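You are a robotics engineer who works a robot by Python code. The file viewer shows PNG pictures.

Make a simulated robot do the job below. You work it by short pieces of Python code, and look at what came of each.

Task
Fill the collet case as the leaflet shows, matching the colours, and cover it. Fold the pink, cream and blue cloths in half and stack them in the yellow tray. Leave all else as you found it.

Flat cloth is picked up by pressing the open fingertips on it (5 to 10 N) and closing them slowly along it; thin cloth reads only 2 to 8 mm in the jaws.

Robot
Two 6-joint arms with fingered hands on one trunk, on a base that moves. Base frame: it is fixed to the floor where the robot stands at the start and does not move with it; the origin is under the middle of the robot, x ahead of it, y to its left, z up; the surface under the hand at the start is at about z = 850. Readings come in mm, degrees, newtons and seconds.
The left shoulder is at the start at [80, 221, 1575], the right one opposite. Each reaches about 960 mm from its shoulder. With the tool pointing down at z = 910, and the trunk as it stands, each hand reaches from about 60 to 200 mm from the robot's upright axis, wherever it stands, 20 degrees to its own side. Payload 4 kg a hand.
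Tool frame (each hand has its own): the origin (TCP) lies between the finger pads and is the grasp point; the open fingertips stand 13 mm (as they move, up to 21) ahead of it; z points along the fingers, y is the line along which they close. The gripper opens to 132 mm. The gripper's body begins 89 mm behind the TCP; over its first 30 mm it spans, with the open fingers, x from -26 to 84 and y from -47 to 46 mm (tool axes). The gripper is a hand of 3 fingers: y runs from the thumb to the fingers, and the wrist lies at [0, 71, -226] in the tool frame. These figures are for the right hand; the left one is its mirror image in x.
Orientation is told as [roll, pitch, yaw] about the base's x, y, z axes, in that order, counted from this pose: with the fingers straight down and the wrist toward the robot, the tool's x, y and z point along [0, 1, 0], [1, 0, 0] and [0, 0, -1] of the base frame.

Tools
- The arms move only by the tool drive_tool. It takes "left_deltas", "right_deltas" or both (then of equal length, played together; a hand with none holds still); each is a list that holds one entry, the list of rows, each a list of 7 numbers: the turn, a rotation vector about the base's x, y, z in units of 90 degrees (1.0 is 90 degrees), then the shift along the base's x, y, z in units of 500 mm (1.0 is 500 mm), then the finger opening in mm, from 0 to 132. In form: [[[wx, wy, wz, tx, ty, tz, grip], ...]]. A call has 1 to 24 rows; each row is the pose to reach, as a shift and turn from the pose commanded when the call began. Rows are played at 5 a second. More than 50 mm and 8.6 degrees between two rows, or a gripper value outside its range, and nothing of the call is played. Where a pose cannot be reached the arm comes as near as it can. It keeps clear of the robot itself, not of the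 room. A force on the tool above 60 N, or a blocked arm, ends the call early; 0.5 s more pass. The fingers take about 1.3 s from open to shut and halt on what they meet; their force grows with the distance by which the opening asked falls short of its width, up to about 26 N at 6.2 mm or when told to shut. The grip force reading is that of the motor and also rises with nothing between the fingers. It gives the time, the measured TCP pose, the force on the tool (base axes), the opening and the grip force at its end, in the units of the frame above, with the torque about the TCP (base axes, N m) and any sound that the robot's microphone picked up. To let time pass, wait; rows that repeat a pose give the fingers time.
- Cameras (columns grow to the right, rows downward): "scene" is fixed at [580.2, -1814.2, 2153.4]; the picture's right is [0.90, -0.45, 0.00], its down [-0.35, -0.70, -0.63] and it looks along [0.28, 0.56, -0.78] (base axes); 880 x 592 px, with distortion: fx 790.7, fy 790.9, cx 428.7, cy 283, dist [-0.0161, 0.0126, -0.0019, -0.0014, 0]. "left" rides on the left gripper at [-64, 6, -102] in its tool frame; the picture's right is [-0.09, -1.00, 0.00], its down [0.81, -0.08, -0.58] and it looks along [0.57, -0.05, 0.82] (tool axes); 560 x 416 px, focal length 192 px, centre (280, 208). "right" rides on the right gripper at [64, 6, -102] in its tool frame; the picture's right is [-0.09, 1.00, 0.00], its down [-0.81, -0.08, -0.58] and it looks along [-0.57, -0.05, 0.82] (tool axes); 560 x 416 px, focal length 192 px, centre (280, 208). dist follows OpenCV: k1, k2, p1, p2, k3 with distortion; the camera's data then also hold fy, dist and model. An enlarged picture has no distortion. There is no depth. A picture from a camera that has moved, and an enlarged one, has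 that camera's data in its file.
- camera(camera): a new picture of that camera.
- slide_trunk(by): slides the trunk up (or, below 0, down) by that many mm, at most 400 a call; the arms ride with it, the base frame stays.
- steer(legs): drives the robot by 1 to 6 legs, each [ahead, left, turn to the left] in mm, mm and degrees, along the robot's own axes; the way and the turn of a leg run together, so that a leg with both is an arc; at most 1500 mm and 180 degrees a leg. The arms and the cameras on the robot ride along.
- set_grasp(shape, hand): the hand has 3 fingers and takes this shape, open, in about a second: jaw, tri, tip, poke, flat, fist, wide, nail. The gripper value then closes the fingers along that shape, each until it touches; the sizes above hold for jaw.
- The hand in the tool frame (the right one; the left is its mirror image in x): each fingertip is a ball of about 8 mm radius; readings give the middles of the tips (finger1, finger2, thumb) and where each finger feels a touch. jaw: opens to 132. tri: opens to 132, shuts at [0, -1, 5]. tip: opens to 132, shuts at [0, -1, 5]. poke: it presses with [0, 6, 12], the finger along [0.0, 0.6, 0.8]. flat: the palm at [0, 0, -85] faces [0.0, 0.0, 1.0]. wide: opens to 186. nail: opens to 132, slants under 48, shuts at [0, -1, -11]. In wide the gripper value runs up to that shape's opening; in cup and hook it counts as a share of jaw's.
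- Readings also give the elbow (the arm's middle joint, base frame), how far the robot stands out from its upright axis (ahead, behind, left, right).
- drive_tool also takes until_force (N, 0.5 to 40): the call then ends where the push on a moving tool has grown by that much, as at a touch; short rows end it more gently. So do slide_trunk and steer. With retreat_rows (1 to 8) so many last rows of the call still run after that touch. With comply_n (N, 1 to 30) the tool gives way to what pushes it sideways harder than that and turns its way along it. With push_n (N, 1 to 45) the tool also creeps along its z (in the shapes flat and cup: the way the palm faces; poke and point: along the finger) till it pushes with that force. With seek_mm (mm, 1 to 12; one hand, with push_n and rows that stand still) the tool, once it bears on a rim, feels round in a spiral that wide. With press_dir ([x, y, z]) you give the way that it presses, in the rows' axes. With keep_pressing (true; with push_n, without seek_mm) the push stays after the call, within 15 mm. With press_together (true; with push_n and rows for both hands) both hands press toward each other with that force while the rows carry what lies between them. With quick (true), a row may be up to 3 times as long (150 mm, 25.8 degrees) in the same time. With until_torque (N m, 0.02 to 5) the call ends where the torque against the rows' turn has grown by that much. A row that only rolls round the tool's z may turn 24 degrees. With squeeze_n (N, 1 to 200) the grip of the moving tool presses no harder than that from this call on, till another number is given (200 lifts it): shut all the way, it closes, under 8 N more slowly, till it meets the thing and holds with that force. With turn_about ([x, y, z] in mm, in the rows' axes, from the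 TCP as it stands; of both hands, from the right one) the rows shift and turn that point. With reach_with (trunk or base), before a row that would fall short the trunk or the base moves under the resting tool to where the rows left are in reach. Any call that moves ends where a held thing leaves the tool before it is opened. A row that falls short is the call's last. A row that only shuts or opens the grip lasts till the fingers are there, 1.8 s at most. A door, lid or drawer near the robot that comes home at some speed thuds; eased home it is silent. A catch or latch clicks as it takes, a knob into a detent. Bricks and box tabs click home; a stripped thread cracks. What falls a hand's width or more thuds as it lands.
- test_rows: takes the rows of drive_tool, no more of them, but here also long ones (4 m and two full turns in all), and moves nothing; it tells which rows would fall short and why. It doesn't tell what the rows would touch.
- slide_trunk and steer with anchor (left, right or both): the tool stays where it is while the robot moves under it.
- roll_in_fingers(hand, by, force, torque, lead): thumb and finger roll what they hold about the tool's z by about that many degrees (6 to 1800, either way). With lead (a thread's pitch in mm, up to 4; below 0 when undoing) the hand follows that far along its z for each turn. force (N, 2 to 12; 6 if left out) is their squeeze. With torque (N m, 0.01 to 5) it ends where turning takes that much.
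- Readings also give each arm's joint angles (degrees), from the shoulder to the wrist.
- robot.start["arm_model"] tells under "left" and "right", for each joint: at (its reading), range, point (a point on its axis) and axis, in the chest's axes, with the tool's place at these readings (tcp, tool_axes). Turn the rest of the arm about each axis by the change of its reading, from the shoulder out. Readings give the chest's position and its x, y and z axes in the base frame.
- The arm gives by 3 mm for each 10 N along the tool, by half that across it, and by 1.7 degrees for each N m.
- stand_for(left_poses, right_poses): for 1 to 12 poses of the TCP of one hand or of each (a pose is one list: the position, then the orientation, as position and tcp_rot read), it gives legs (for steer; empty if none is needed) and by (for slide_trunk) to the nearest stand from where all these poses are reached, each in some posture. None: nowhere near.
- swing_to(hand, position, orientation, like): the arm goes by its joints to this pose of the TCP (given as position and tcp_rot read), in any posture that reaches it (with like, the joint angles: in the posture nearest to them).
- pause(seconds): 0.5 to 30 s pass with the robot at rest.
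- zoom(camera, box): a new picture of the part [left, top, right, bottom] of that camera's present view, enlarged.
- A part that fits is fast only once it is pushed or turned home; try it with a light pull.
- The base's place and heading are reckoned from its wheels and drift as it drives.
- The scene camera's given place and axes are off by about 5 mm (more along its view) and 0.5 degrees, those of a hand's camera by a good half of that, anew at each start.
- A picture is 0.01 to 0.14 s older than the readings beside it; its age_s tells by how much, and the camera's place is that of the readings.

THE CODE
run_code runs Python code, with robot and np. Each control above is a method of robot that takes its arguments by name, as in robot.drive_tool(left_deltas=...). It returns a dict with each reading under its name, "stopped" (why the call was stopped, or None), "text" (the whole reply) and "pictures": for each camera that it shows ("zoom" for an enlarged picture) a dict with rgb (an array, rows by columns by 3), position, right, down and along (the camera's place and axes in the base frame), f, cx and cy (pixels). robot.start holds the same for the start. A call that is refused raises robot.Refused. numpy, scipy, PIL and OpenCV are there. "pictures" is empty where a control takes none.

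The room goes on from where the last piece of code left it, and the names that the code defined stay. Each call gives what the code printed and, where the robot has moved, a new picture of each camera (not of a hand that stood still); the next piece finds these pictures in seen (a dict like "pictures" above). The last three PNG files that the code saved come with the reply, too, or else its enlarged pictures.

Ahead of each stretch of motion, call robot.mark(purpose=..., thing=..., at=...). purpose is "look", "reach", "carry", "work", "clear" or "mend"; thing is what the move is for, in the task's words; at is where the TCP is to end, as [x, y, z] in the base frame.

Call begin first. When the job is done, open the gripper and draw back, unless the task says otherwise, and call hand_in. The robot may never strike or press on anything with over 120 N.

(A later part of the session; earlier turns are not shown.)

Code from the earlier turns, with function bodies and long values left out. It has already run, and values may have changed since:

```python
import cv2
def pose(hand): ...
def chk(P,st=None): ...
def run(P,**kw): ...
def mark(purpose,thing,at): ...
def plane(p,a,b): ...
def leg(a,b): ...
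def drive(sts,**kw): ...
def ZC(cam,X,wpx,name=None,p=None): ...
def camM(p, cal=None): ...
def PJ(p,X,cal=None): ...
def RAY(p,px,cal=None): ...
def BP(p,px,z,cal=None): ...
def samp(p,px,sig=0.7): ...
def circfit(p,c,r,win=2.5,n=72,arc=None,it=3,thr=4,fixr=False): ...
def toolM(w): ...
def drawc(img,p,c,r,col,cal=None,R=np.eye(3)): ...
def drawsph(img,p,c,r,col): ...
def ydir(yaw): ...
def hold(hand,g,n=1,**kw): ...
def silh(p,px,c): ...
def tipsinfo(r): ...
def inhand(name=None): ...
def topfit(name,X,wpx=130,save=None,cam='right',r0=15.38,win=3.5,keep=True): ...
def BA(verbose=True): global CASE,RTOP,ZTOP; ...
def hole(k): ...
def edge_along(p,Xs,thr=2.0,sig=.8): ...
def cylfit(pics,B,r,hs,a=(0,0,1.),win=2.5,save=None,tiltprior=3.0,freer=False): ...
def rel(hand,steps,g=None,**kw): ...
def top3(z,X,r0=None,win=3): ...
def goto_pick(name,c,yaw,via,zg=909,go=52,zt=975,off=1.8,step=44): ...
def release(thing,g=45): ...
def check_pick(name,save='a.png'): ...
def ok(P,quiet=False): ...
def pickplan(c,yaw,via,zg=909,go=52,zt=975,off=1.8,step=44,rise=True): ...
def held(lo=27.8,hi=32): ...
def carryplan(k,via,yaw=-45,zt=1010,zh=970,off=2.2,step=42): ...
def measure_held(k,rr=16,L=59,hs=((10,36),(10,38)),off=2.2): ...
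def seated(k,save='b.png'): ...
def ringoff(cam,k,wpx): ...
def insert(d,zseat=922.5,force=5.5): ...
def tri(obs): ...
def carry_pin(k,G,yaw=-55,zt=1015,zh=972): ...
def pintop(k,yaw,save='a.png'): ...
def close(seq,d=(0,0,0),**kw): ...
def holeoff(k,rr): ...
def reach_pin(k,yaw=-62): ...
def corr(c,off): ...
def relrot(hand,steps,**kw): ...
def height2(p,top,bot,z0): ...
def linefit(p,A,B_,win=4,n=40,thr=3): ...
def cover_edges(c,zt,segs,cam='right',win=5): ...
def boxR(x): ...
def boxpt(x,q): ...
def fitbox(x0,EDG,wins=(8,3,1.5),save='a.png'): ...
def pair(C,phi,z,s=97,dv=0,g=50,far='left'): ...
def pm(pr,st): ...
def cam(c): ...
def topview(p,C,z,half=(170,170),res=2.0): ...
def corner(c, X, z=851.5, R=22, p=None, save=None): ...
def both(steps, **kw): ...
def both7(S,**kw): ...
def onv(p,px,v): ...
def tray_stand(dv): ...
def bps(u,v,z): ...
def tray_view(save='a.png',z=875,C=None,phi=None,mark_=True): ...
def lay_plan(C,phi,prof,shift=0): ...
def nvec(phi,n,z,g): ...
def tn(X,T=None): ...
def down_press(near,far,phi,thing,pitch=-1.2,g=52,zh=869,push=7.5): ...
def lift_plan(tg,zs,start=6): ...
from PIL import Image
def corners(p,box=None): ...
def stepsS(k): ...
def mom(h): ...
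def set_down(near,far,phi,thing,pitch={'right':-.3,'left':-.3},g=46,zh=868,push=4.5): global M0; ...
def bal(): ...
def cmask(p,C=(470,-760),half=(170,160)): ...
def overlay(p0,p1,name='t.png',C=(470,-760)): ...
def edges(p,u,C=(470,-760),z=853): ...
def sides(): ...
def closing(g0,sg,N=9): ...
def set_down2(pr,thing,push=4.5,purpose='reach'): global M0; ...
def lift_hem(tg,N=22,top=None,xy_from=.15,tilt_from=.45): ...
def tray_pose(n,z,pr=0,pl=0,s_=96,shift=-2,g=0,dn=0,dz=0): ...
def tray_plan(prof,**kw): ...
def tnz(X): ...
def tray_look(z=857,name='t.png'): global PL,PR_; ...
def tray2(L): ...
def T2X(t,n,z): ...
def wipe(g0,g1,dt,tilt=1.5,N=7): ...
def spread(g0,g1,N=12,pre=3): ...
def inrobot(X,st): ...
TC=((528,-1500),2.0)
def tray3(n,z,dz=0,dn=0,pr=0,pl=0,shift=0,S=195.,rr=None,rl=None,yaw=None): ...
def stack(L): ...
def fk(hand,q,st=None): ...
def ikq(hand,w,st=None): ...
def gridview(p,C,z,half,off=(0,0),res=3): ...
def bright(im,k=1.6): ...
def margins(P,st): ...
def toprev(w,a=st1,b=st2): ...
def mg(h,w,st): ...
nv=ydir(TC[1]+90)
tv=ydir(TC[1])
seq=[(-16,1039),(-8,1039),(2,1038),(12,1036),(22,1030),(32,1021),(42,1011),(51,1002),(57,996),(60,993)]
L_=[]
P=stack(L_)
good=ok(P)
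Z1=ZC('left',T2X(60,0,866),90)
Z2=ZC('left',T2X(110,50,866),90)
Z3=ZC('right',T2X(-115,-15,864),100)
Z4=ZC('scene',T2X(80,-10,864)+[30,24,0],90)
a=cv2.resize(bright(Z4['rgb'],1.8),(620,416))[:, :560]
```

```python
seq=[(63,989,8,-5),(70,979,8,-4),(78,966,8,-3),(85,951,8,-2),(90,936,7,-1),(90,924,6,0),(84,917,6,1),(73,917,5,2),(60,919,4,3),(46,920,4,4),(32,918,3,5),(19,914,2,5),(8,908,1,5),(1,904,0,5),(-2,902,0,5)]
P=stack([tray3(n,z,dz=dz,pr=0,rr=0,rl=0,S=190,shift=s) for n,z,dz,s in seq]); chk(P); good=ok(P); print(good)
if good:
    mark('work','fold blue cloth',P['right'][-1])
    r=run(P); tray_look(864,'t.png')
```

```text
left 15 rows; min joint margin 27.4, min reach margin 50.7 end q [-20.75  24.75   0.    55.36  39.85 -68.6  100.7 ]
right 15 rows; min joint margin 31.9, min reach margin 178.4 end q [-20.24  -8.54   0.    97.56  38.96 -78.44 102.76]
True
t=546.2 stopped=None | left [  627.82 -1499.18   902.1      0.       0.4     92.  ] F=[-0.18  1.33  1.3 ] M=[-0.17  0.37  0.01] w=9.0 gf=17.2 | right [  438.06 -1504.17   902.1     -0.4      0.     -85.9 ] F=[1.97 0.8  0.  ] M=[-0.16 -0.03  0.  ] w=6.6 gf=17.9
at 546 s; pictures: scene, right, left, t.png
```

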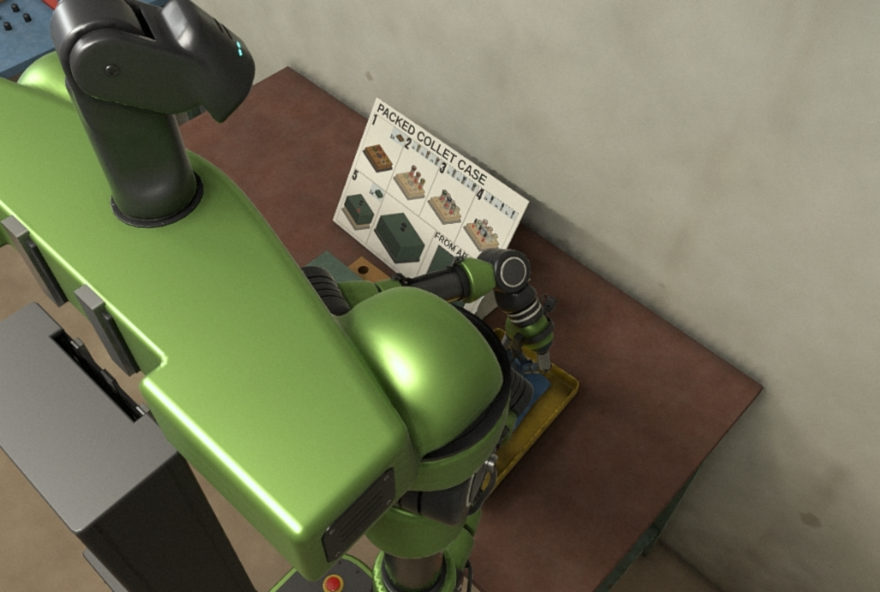

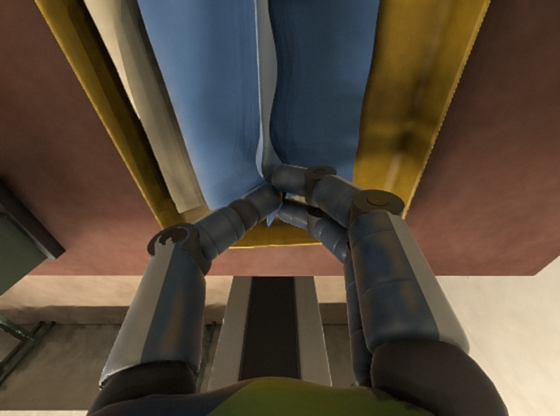

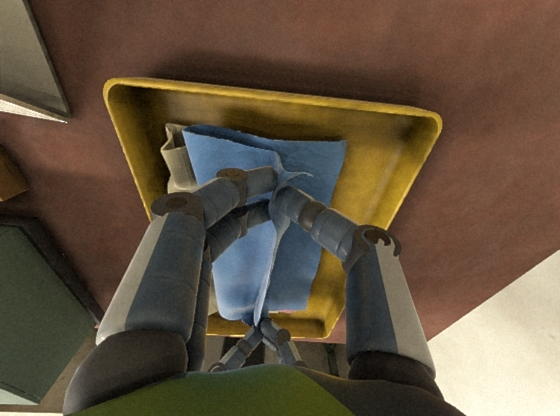

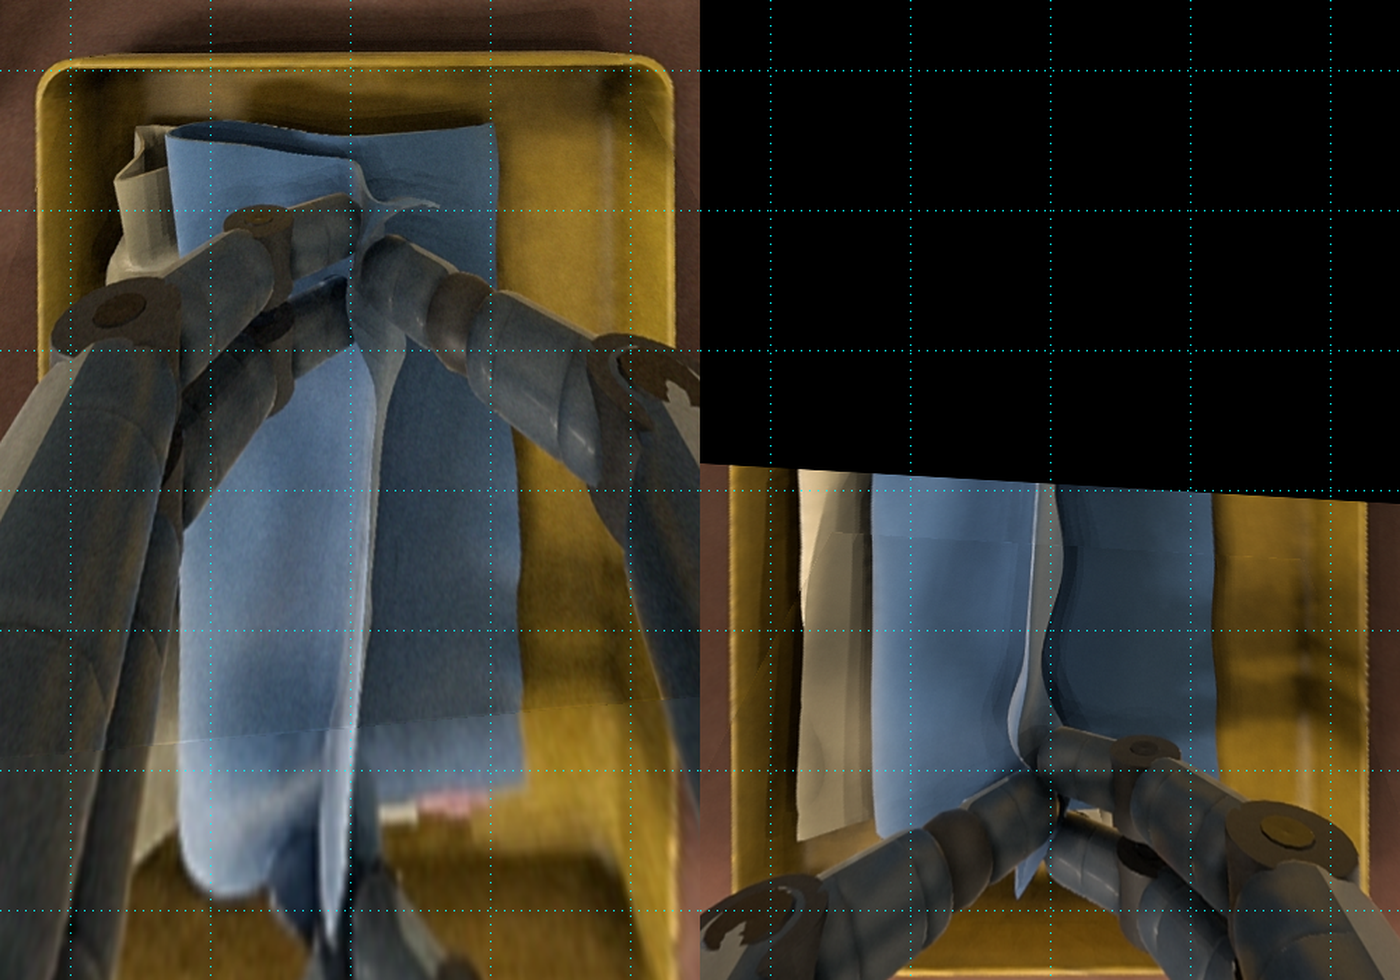

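```python
Z1=ZC('left',T2X(105,-5,885),150); Z2=ZC('left',T2X(-30,-5,885),120); Z3=ZC('right',T2X(-50,-5,885),220); Z4=ZC('scene',T2X(60,-10,884)+[30,24,0],110)
a=cv2.resize(bright(Z4['rgb'],1.8),(620,416))[:, :560]
Image.fromarray(np.vstack([np.hstack([bright(Z1['rgb'],1.6),bright(Z2['rgb'],1.6)]),np.hstack([bright(Z3['rgb'],2.2),a])])).resize((1400,1040),Image.LANCZOS).save('a.png')
```

```text
at 546 s; pictures: a.png
```

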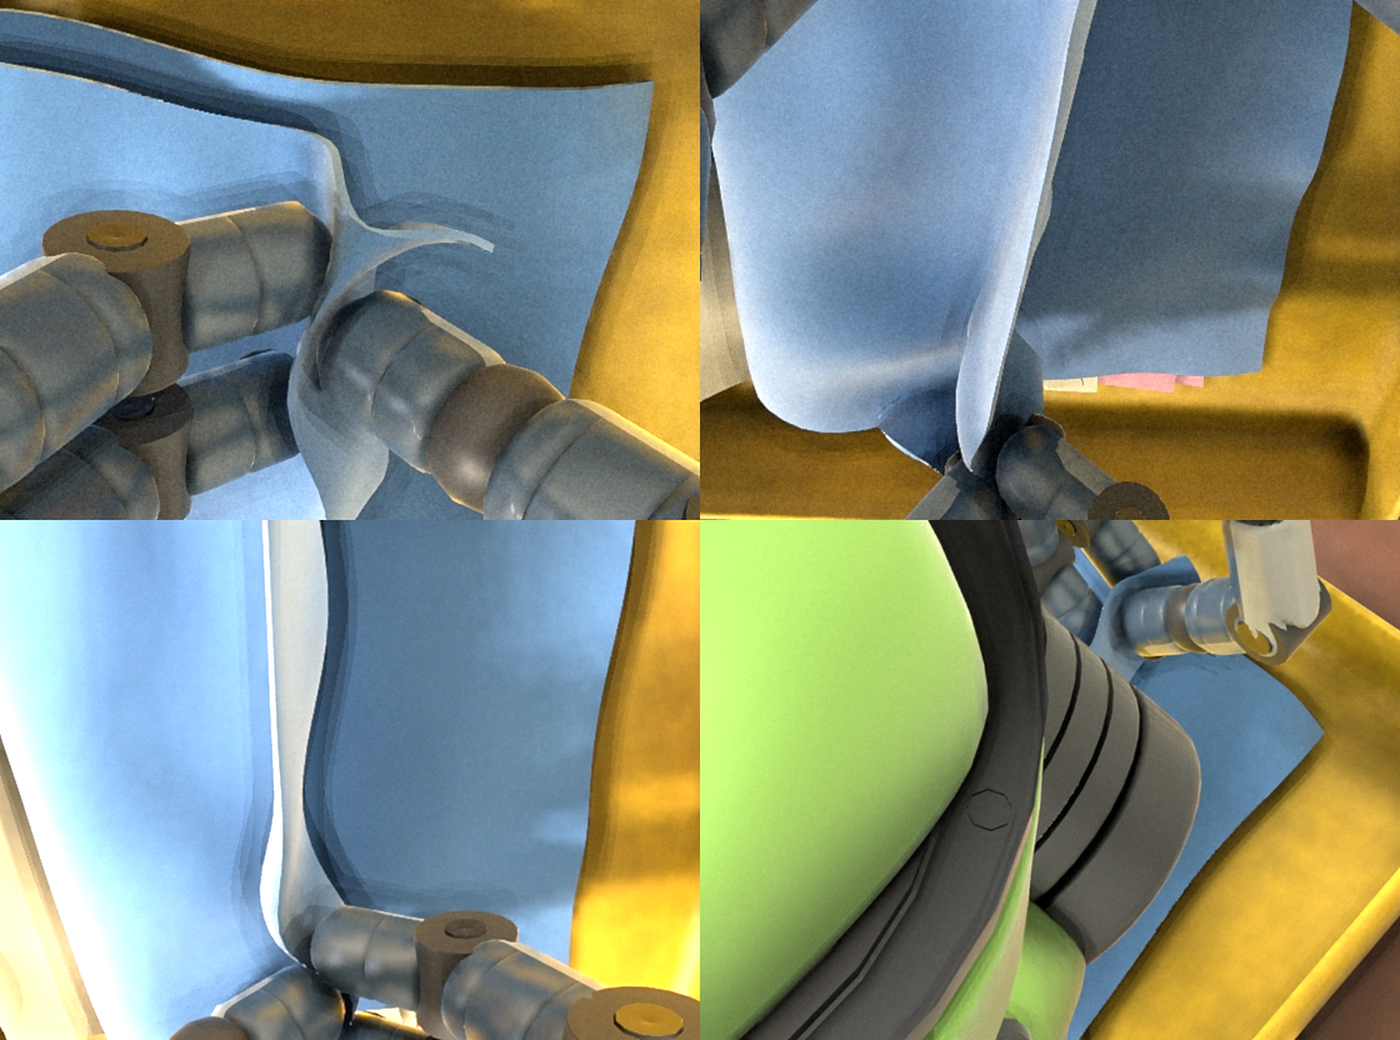

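```python
seq=[(-1.5,900,0,5),(0,896,0,5),(2,892,0,5.5),(4,888,0,6),(5,884.5,0,6),(5,882,0,6)]
P=stack([tray3(n,z,dz=dz,pr=0,rr=0,rl=0,S=190,shift=s) for n,z,dz,s in seq]); good=ok(P); print(good)
if good:
    mark('work','fold blue cloth',P['right'][-1])
    r=run(P); M0={h:mom(h) for h in P}; tray_look(866,'t.png')
    Z1=ZC('left',T2X(105,-5,875),150); Z2=ZC('left',T2X(-30,-5,875),120); Z3=ZC('right',T2X(-50,-5,875),220); Z4=ZC('scene',T2X(60,-10,874)+[30,24,0],110)
    a=cv2.resize(bright(Z4['rgb'],1.8),(620,416))[:, :560]
    Image.fromarray(np.vstack([np.hstack([bright(Z1['rgb'],1.6),bright(Z2['rgb'],1.6)]),np.hstack([bright(Z3['rgb'],2.2),a])])).resize((1400,1040),Image.LANCZOS).save('a.png')
```

```text
True
t=547.7 stopped=None | left [  628.63 -1491.31   882.5      0.      -0.3     92.  ] F=[0.58 1.07 1.5 ] M=[-0.15  0.44  0.01] w=9.0 gf=16.9 | right [  438.99 -1498.99   882.6      0.3     -0.1    -86.  ] F=[2.1  0.86 2.3 ] M=[-0.07 -0.04  0.01] w=6.6 gf=18.1
at 548 s; pictures: scene, right, left, t.png, a.png
```

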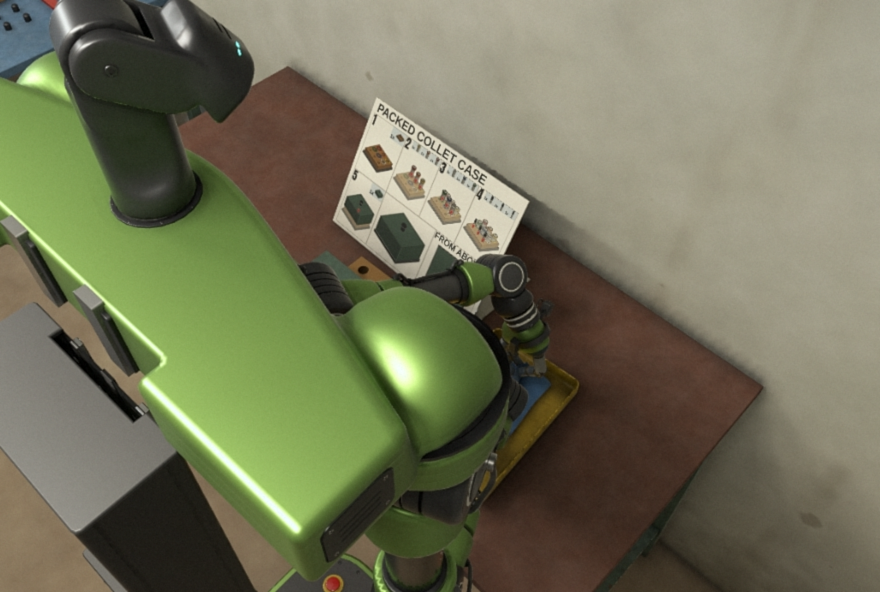

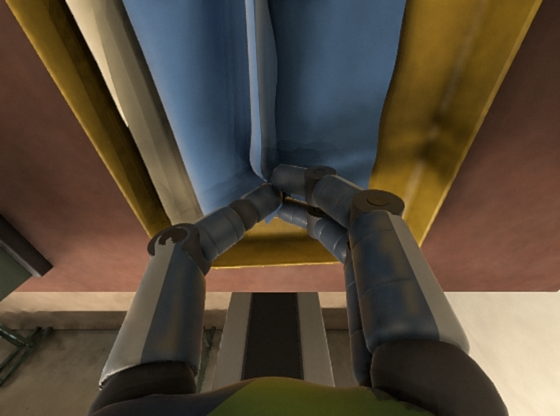

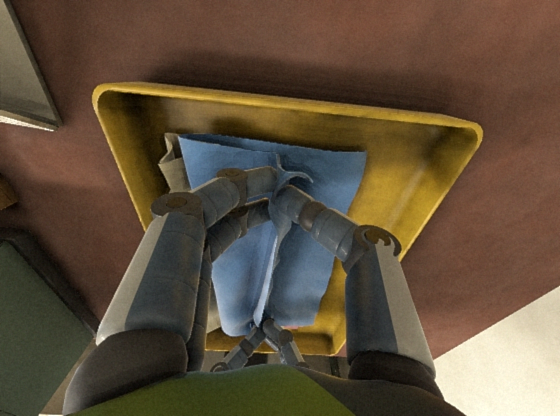

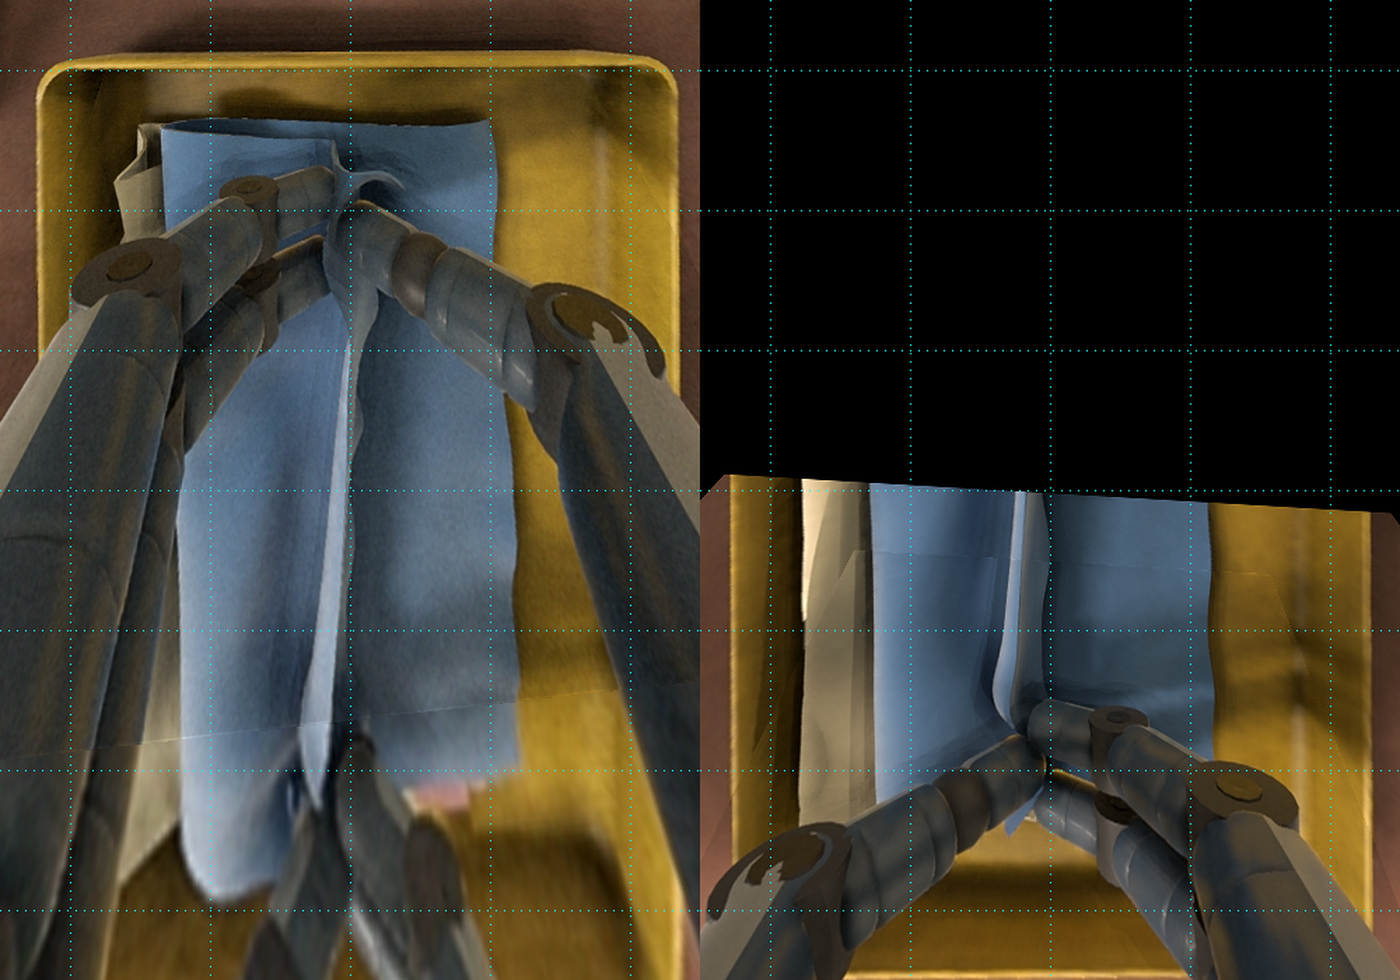

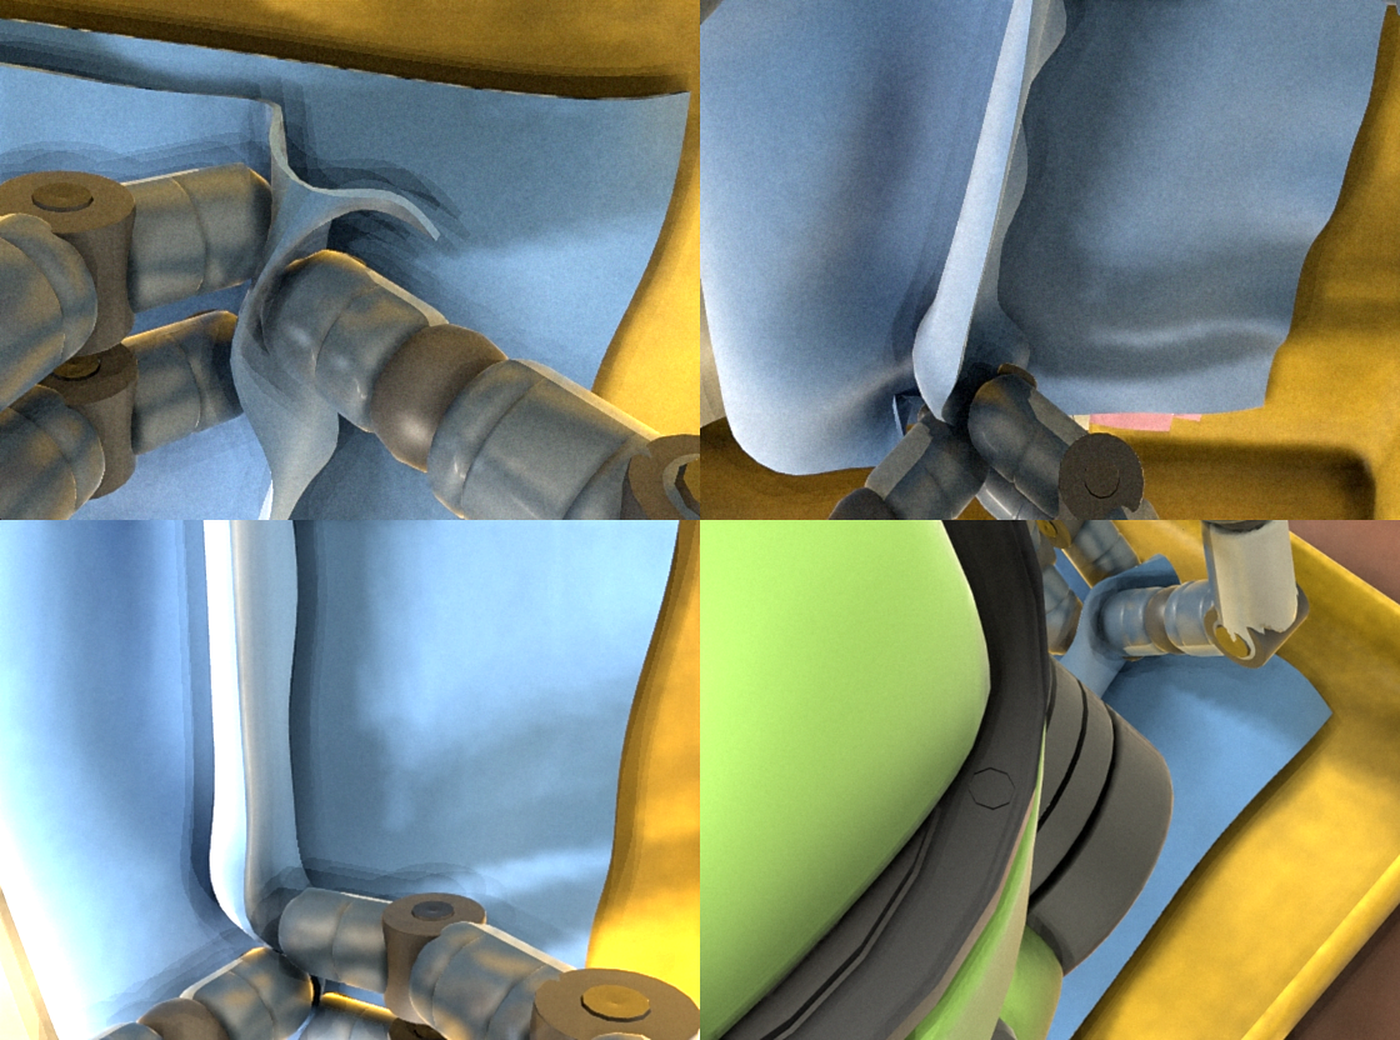

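```python
mark('work','fold blue cloth',T2X(-89,-20,882))
S={'left':[(0,0,-1,0,0,0,0),(0,0,-2,.5,0,0,0)]+[(a[0],a[1],a[2]-2,*a[3:]) for a in wipe(0,44,2,N=8)],
   'right':[(0,0,0,0,0,0,0),(0,0,0,.5,0,0,0)]+wipe(0,48,-2,N=8)}
r=both7(S,push_n=2.8)
tray_look(866,'t.png')
Z1=ZC('left',T2X(105,-20,870),170); Z2=ZC('left',T2X(-30,-15,870),120); Z3=ZC('right',T2X(-60,-20,870),240); Z4=ZC('scene',T2X(60,-20,870)+[30,24,0],110)
a=cv2.resize(bright(Z4['rgb'],1.8),(620,416))[:, :560]
Image.fromarray(np.vstack([np.hstack([bright(Z1['rgb'],1.6),bright(Z2['rgb'],1.6)]),np.hstack([bright(Z3['rgb'],2.0),a])])).resize((1400,1040),Image.LANCZOS).save('a.png')
```

```text
t=550.3 stopped=None | right [  437.72 -1525.1    877.5      0.4      1.5    -86.  ] F=[ 0.26  0.76 -0.2 ] M=[-0.1   0.05  0.01] w=48.0 gf=0.1 | left [  631.71 -1515.53   879.4     -0.1     -1.6     91.9 ] F=[1.95 1.66 1.1 ] M=[-0.25  0.41  0.03] w=43.3 gf=0.1
right [[12.0, 31.8, 6.6], [-12.0, 32.5, 4.9], [0.0, -34.3, 4.6]] None None
left [[-12.4, 30.2, 4.8], [11.8, 29.7, 4.9], [0.1, -30.9, 4.3]] None None
at 550 s; pictures: scene, right, left, t.png, a.png
```

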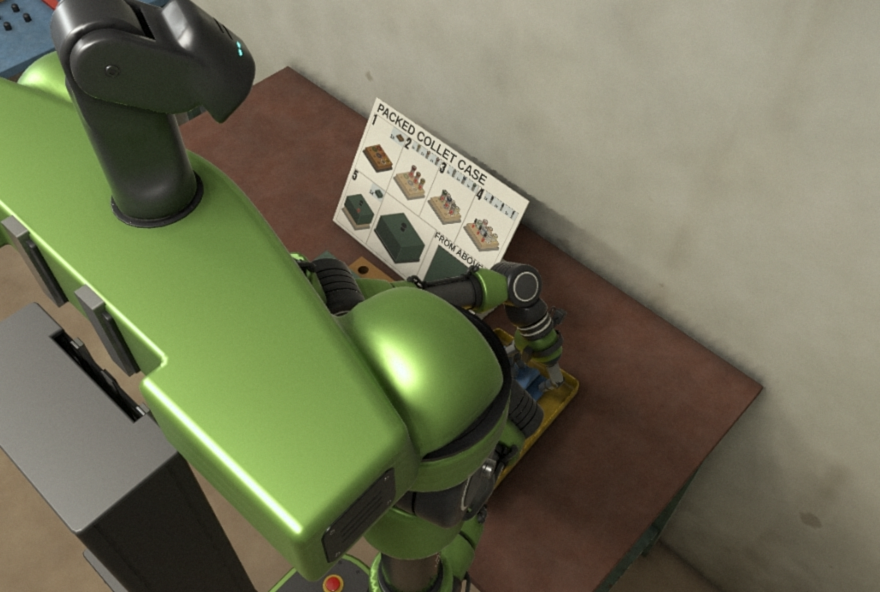

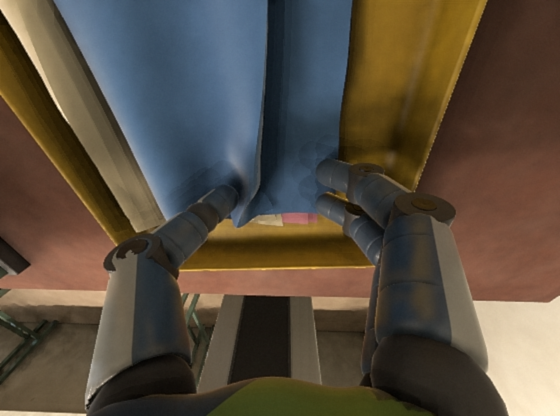

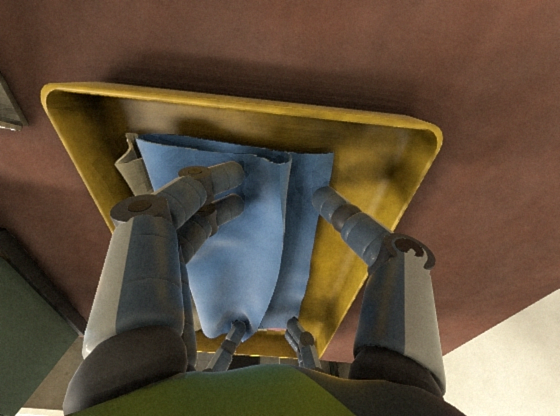

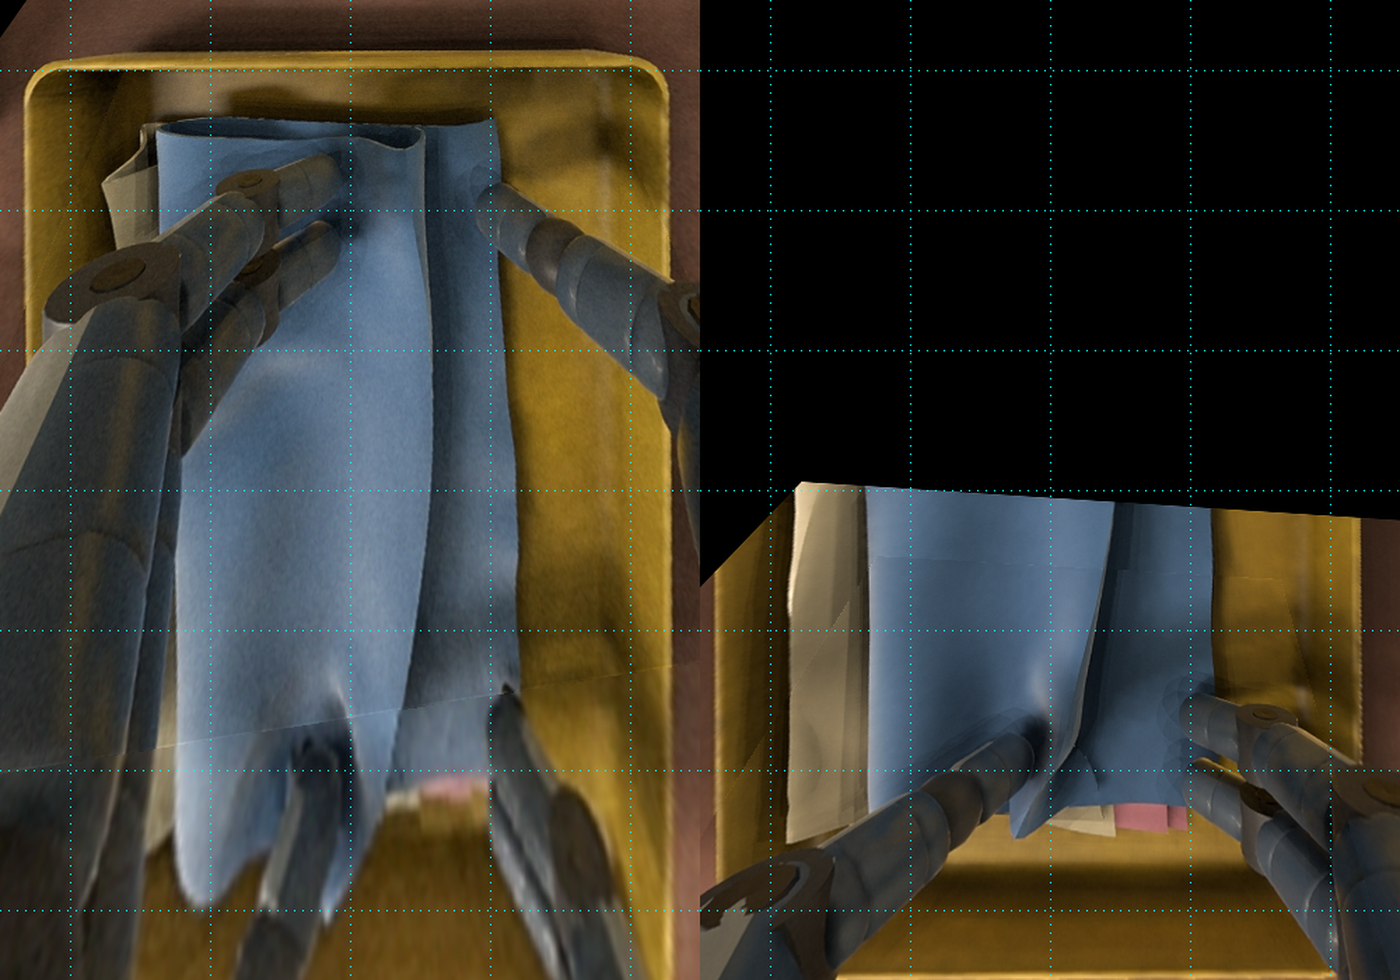

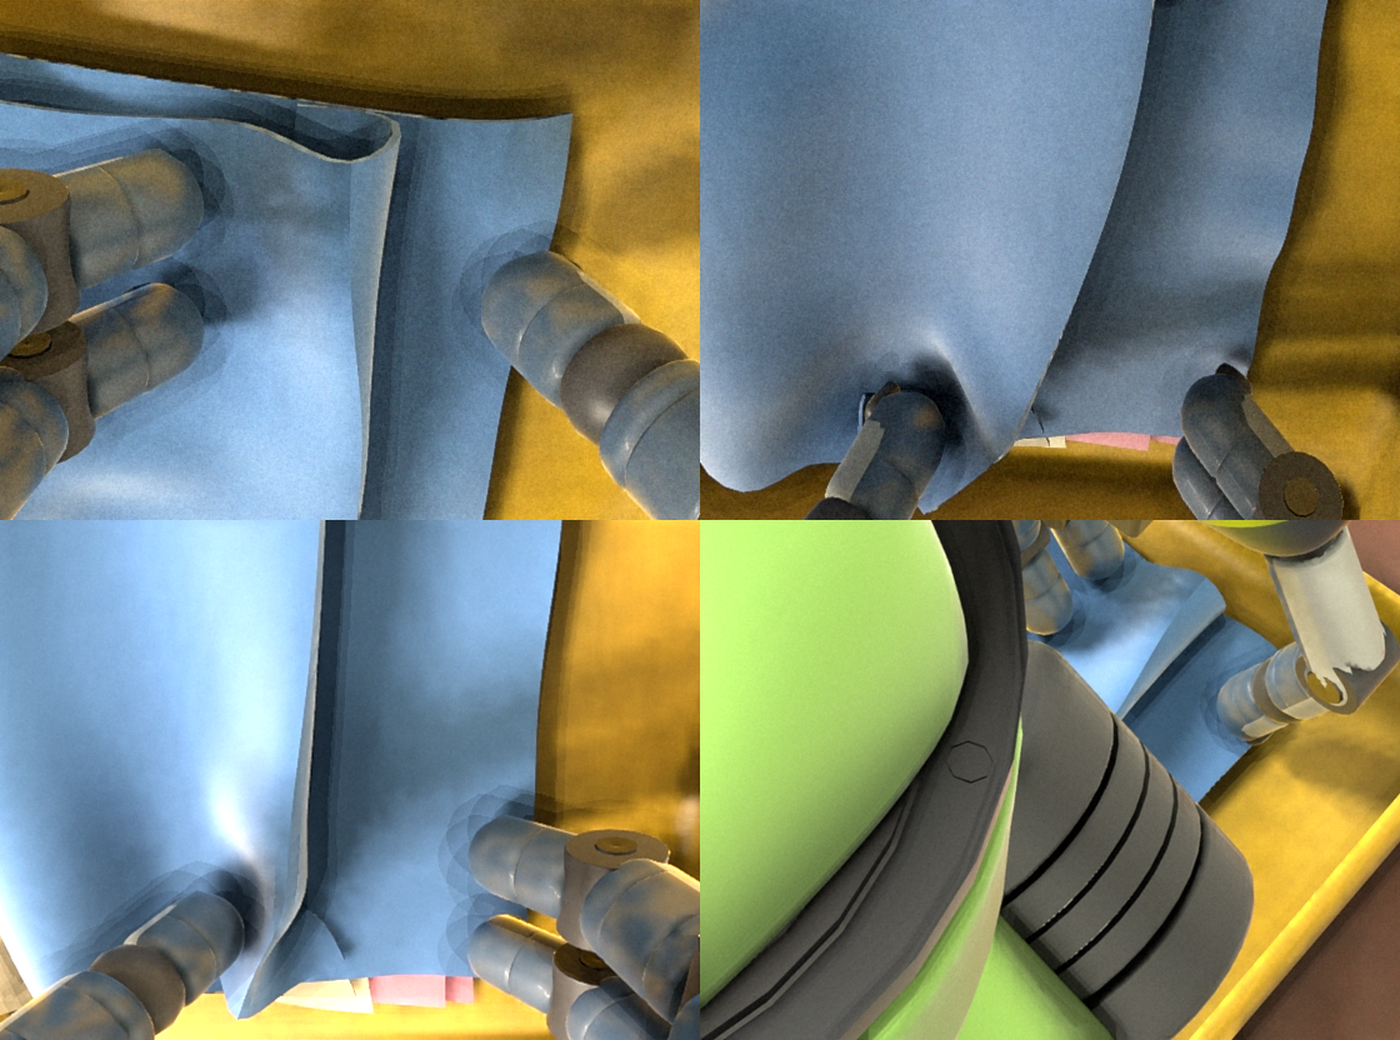

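```python
M0={h:mom(h) for h in ('left','right')}
def rows_for(h,keys):
    # keys: (dn of TCP, dt, abs z, abs tilt, g)
    w=pose(h); t0=-w[4] if h=='left' else w[4]; out=[]
    for dn,dt,z,tl,g in keys:
        d=nv*dn+tv*dt; out.append((d[0],d[1],z-w[2],tl-t0,0,0,g))
    return out
def stroke(g0,z0,z1,t1):
    K=[(1,0,z0+(z1-z0)*.35,1.5+(t1-1.5)*.35,g0),(4,0,z0+(z1-z0)*.7,1.5+(t1-1.5)*.7,g0),(8,0,z1,t1,g0)]
    dzs=(g0+17)*np.sin(np.radians(t1))
    for i in range(1,8):
        g=g0+30*i/7; K.append((8+(g-g0)/2,0,z1,np.degrees(np.arcsin(dzs/(g+17))),g))
    return K
mark('mend','blue cloth top hem',T2X(-91,2,875))
S={'left':rows_for('left',stroke(44,879.4,875.0,6.2)),'right':rows_for('right',stroke(48,877.5,874.8,5.4))}
r=both7(S); bal()
def look4(n=-10):
    tray_look(866,'t.png')
    Z1=ZC('left',T2X(105,n,870),200); Z2=ZC('left',T2X(-30,n,870),140); Z3=ZC('right',T2X(-60,n,870),260); Z4=ZC('scene',T2X(60,n,870)+[30,24,0],110)
    a=cv2.resize(bright(Z4['rgb'],1.8),(620,416))[:, :560]
    Image.fromarray(np.vstack([np.hstack([bright(Z1['rgb'],1.6),bright(Z2['rgb'],1.6)]),np.hstack([bright(Z3['rgb'],1.9),a])])).resize((1400,1040),Image.LANCZOS).save('a.png')
look4(0)
```

```text
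t=552.8 stopped=None | right [  436.81 -1501.94   875.       0.3      3.4    -86.  ] F=[-0.03  0.22 -0.4 ] M=[-0.03  0.01  0.03] w=78.1 gf=0.1 | left [  631.55 -1492.95   875.3     -0.2     -4.3     91.9 ] F=[2.57 0.7  0.8 ] M=[-0.14  0.5   0.05] w=74.2 gf=0.1
right [[12.1, 47.1, 5.7], [-12.0, 46.5, 4.4], [-0.2, -48.4, 4.2]] None None
left [[-11.5, 45.5, 5.8], [12.1, 44.2, 4.6], [0.2, -45.8, 3.8]] None None
left press -0.3 N, acts at +1053 mm (left of TCP) Fv 0.7
right press -0.2 N, acts at +724 mm (left of TCP) Fv 0.2
at 553 s; pictures: scene, right, left, t.png, a.png
```

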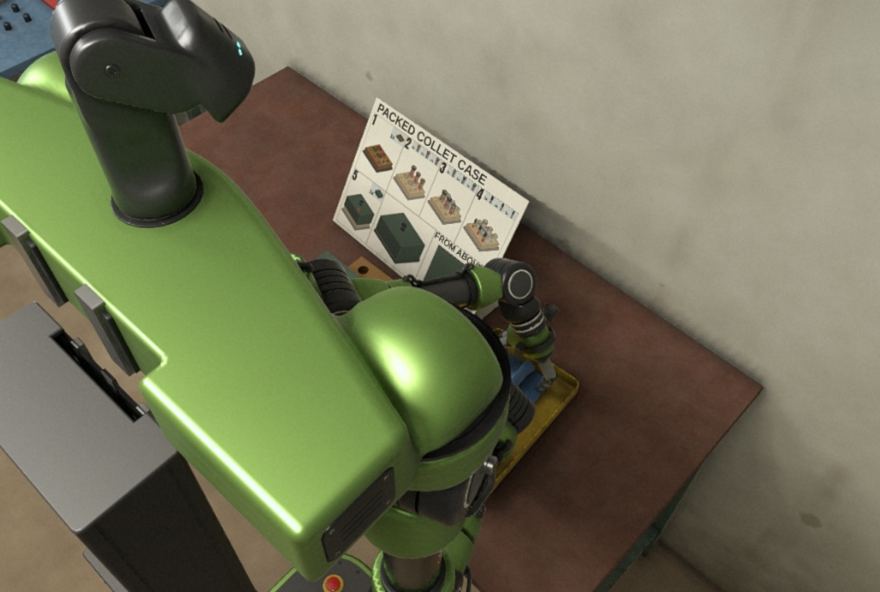

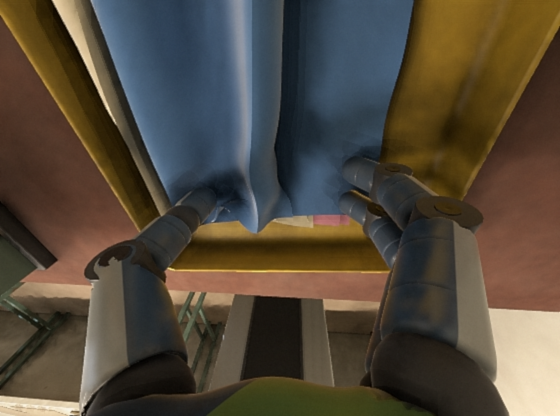

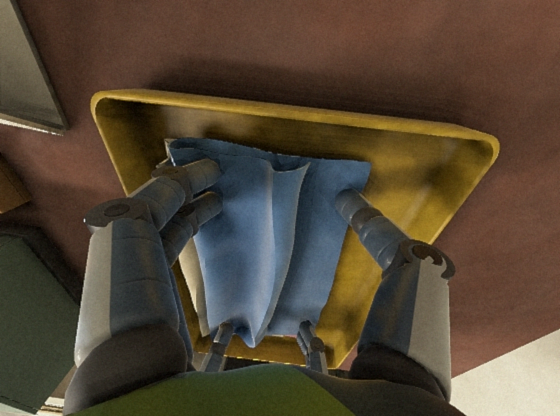

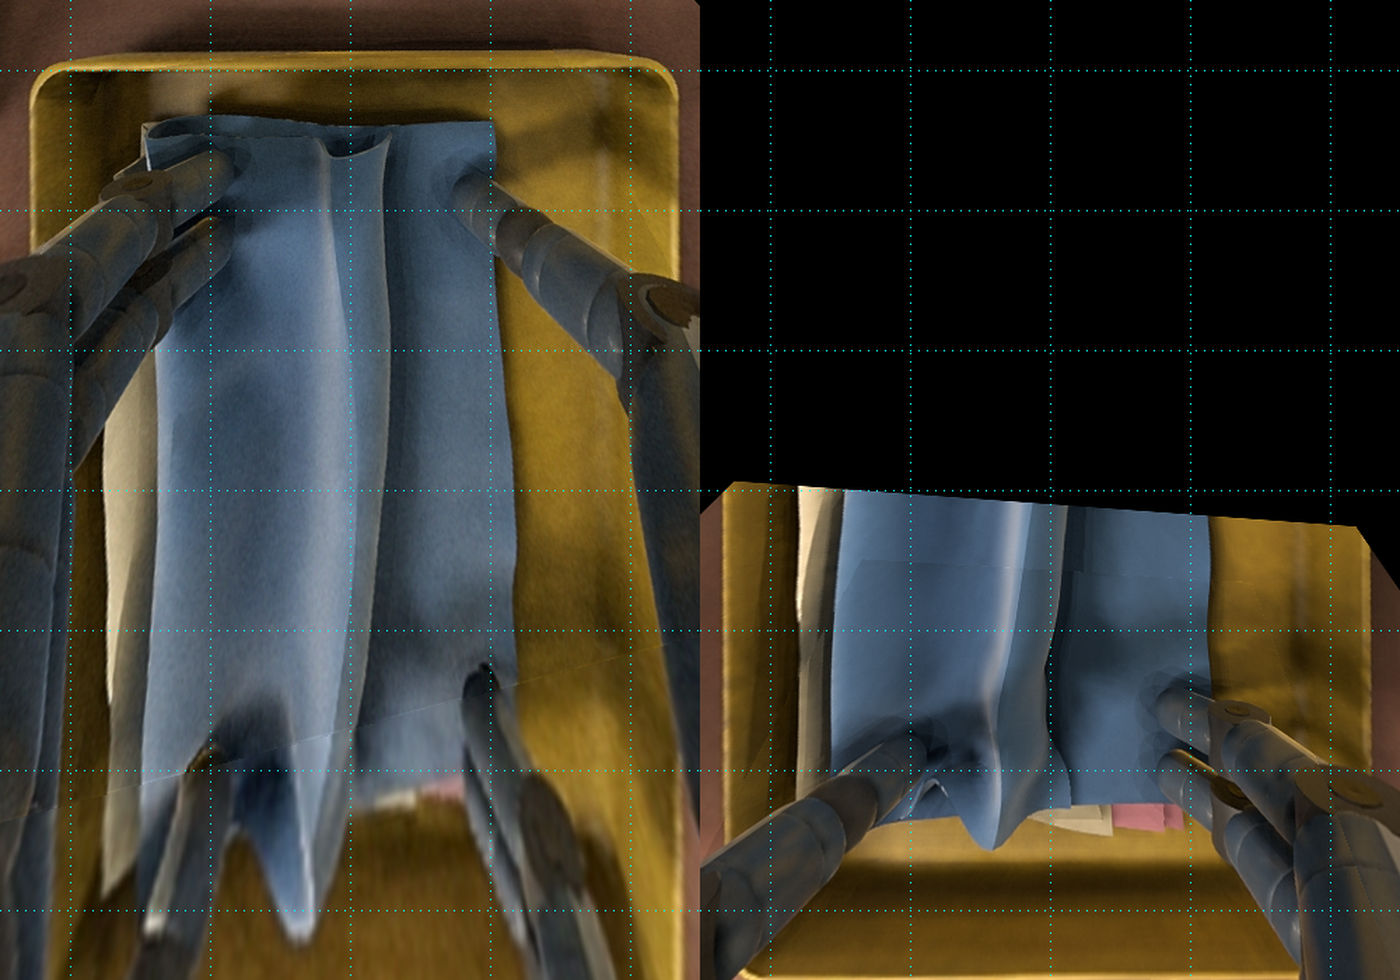

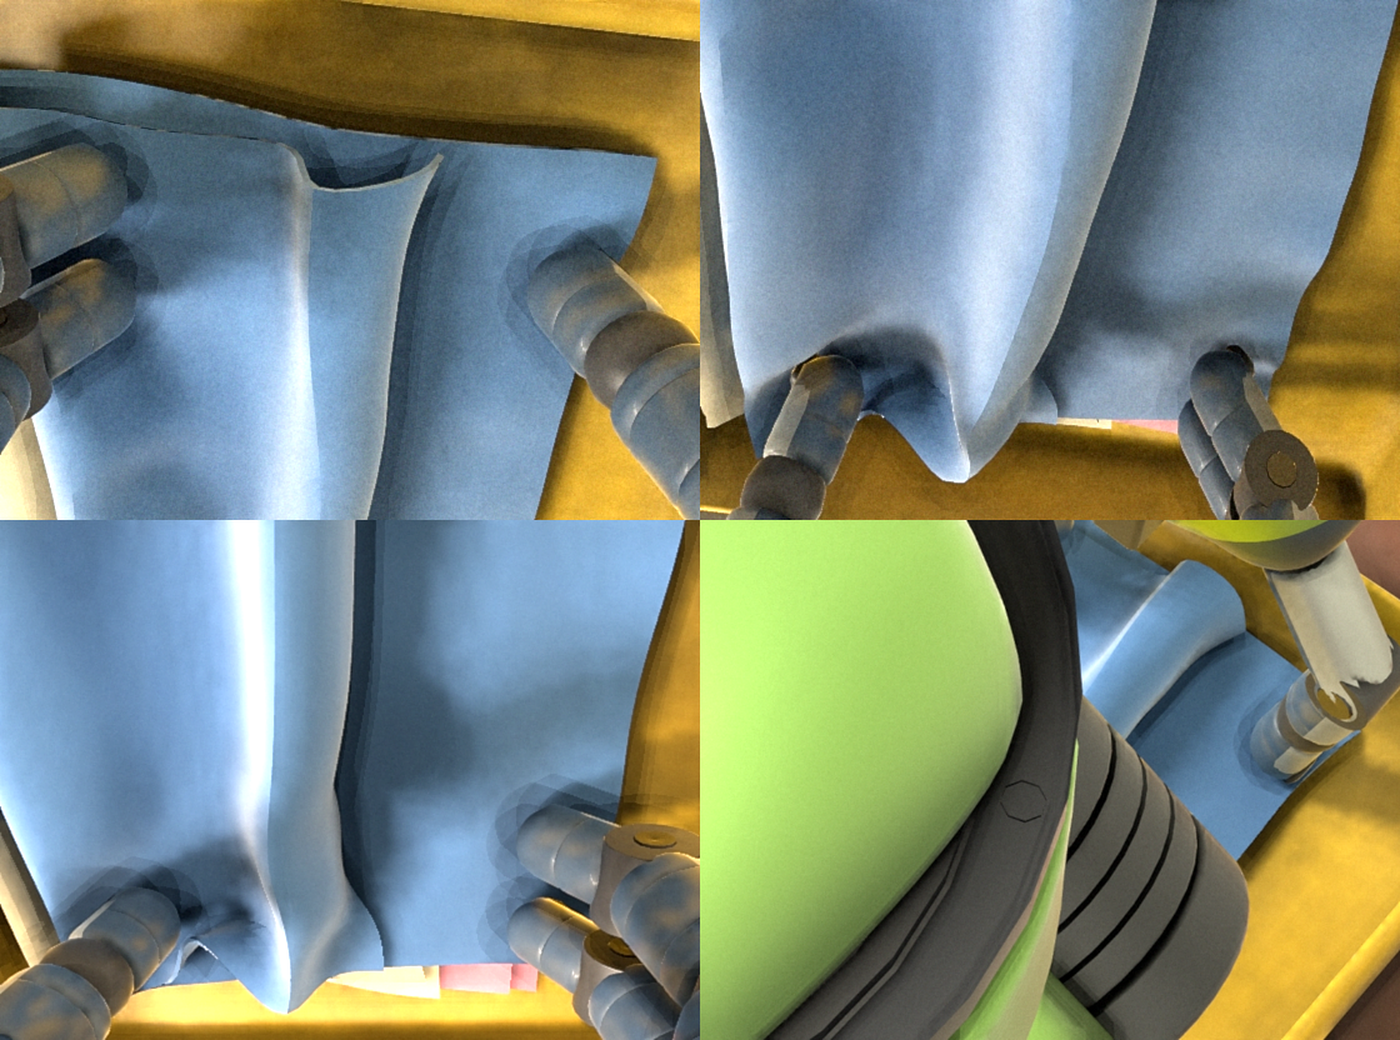

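```python
def stroke2(g0,z0,z1,t0,t1,dg,N=5):
    K=[(0,0,z0+(z1-z0)*.6,t0+(t1-t0)*.6,g0),(0,0,z1,t1,g0),(0,0,z1,t1,g0)]
    dzs=(g0+17)*np.sin(np.radians(t1))
    for i in range(1,N+1):
        g=g0+dg*i/N; K.append(((g-g0)/2,0,z1,np.degrees(np.arcsin(dzs/(g+17))),g))
    return K
M0={h:mom(h) for h in ('left','right')}
mark('mend','blue cloth top hem',T2X(-91,10,872))
S={'left':rows_for('left',stroke2(74,875.3,872.6,4.3,3.8,17)),'right':rows_for('right',stroke2(78,875,872.2,3.4,3.1,17))}
r=both7(S); bal(); look4(5)
```

```text
t=555.2 stopped=None | right [  435.87 -1494.85   873.       0.3      2.9    -86.1 ] F=[ 0.77 -1.75  3.2 ] M=[-0.27  0.05  0.04] w=76.7 gf=7.9 | left [  630.9  -1485.64   873.4     -0.1     -3.1     91.8 ] F=[ 2.28 -0.15  4.2 ] M=[-0.29  0.42  0.03] w=68.5 gf=4.5
right [[12.2, 48.8, 5.7], [-11.8, 49.7, 6.1], [-0.1, -42.1, 3.9]] None None
left [[-11.7, 43.2, 5.1], [13.0, 40.7, 5.8], [0.6, -43.1, 4.0]] None None
left press 3.4 N, acts at -43 mm (left of TCP) Fv -0.1
right press 3.6 N, acts at -67 mm (left of TCP) Fv -1.7
at 556 s; pictures: scene, right, left, t.png, a.png
```

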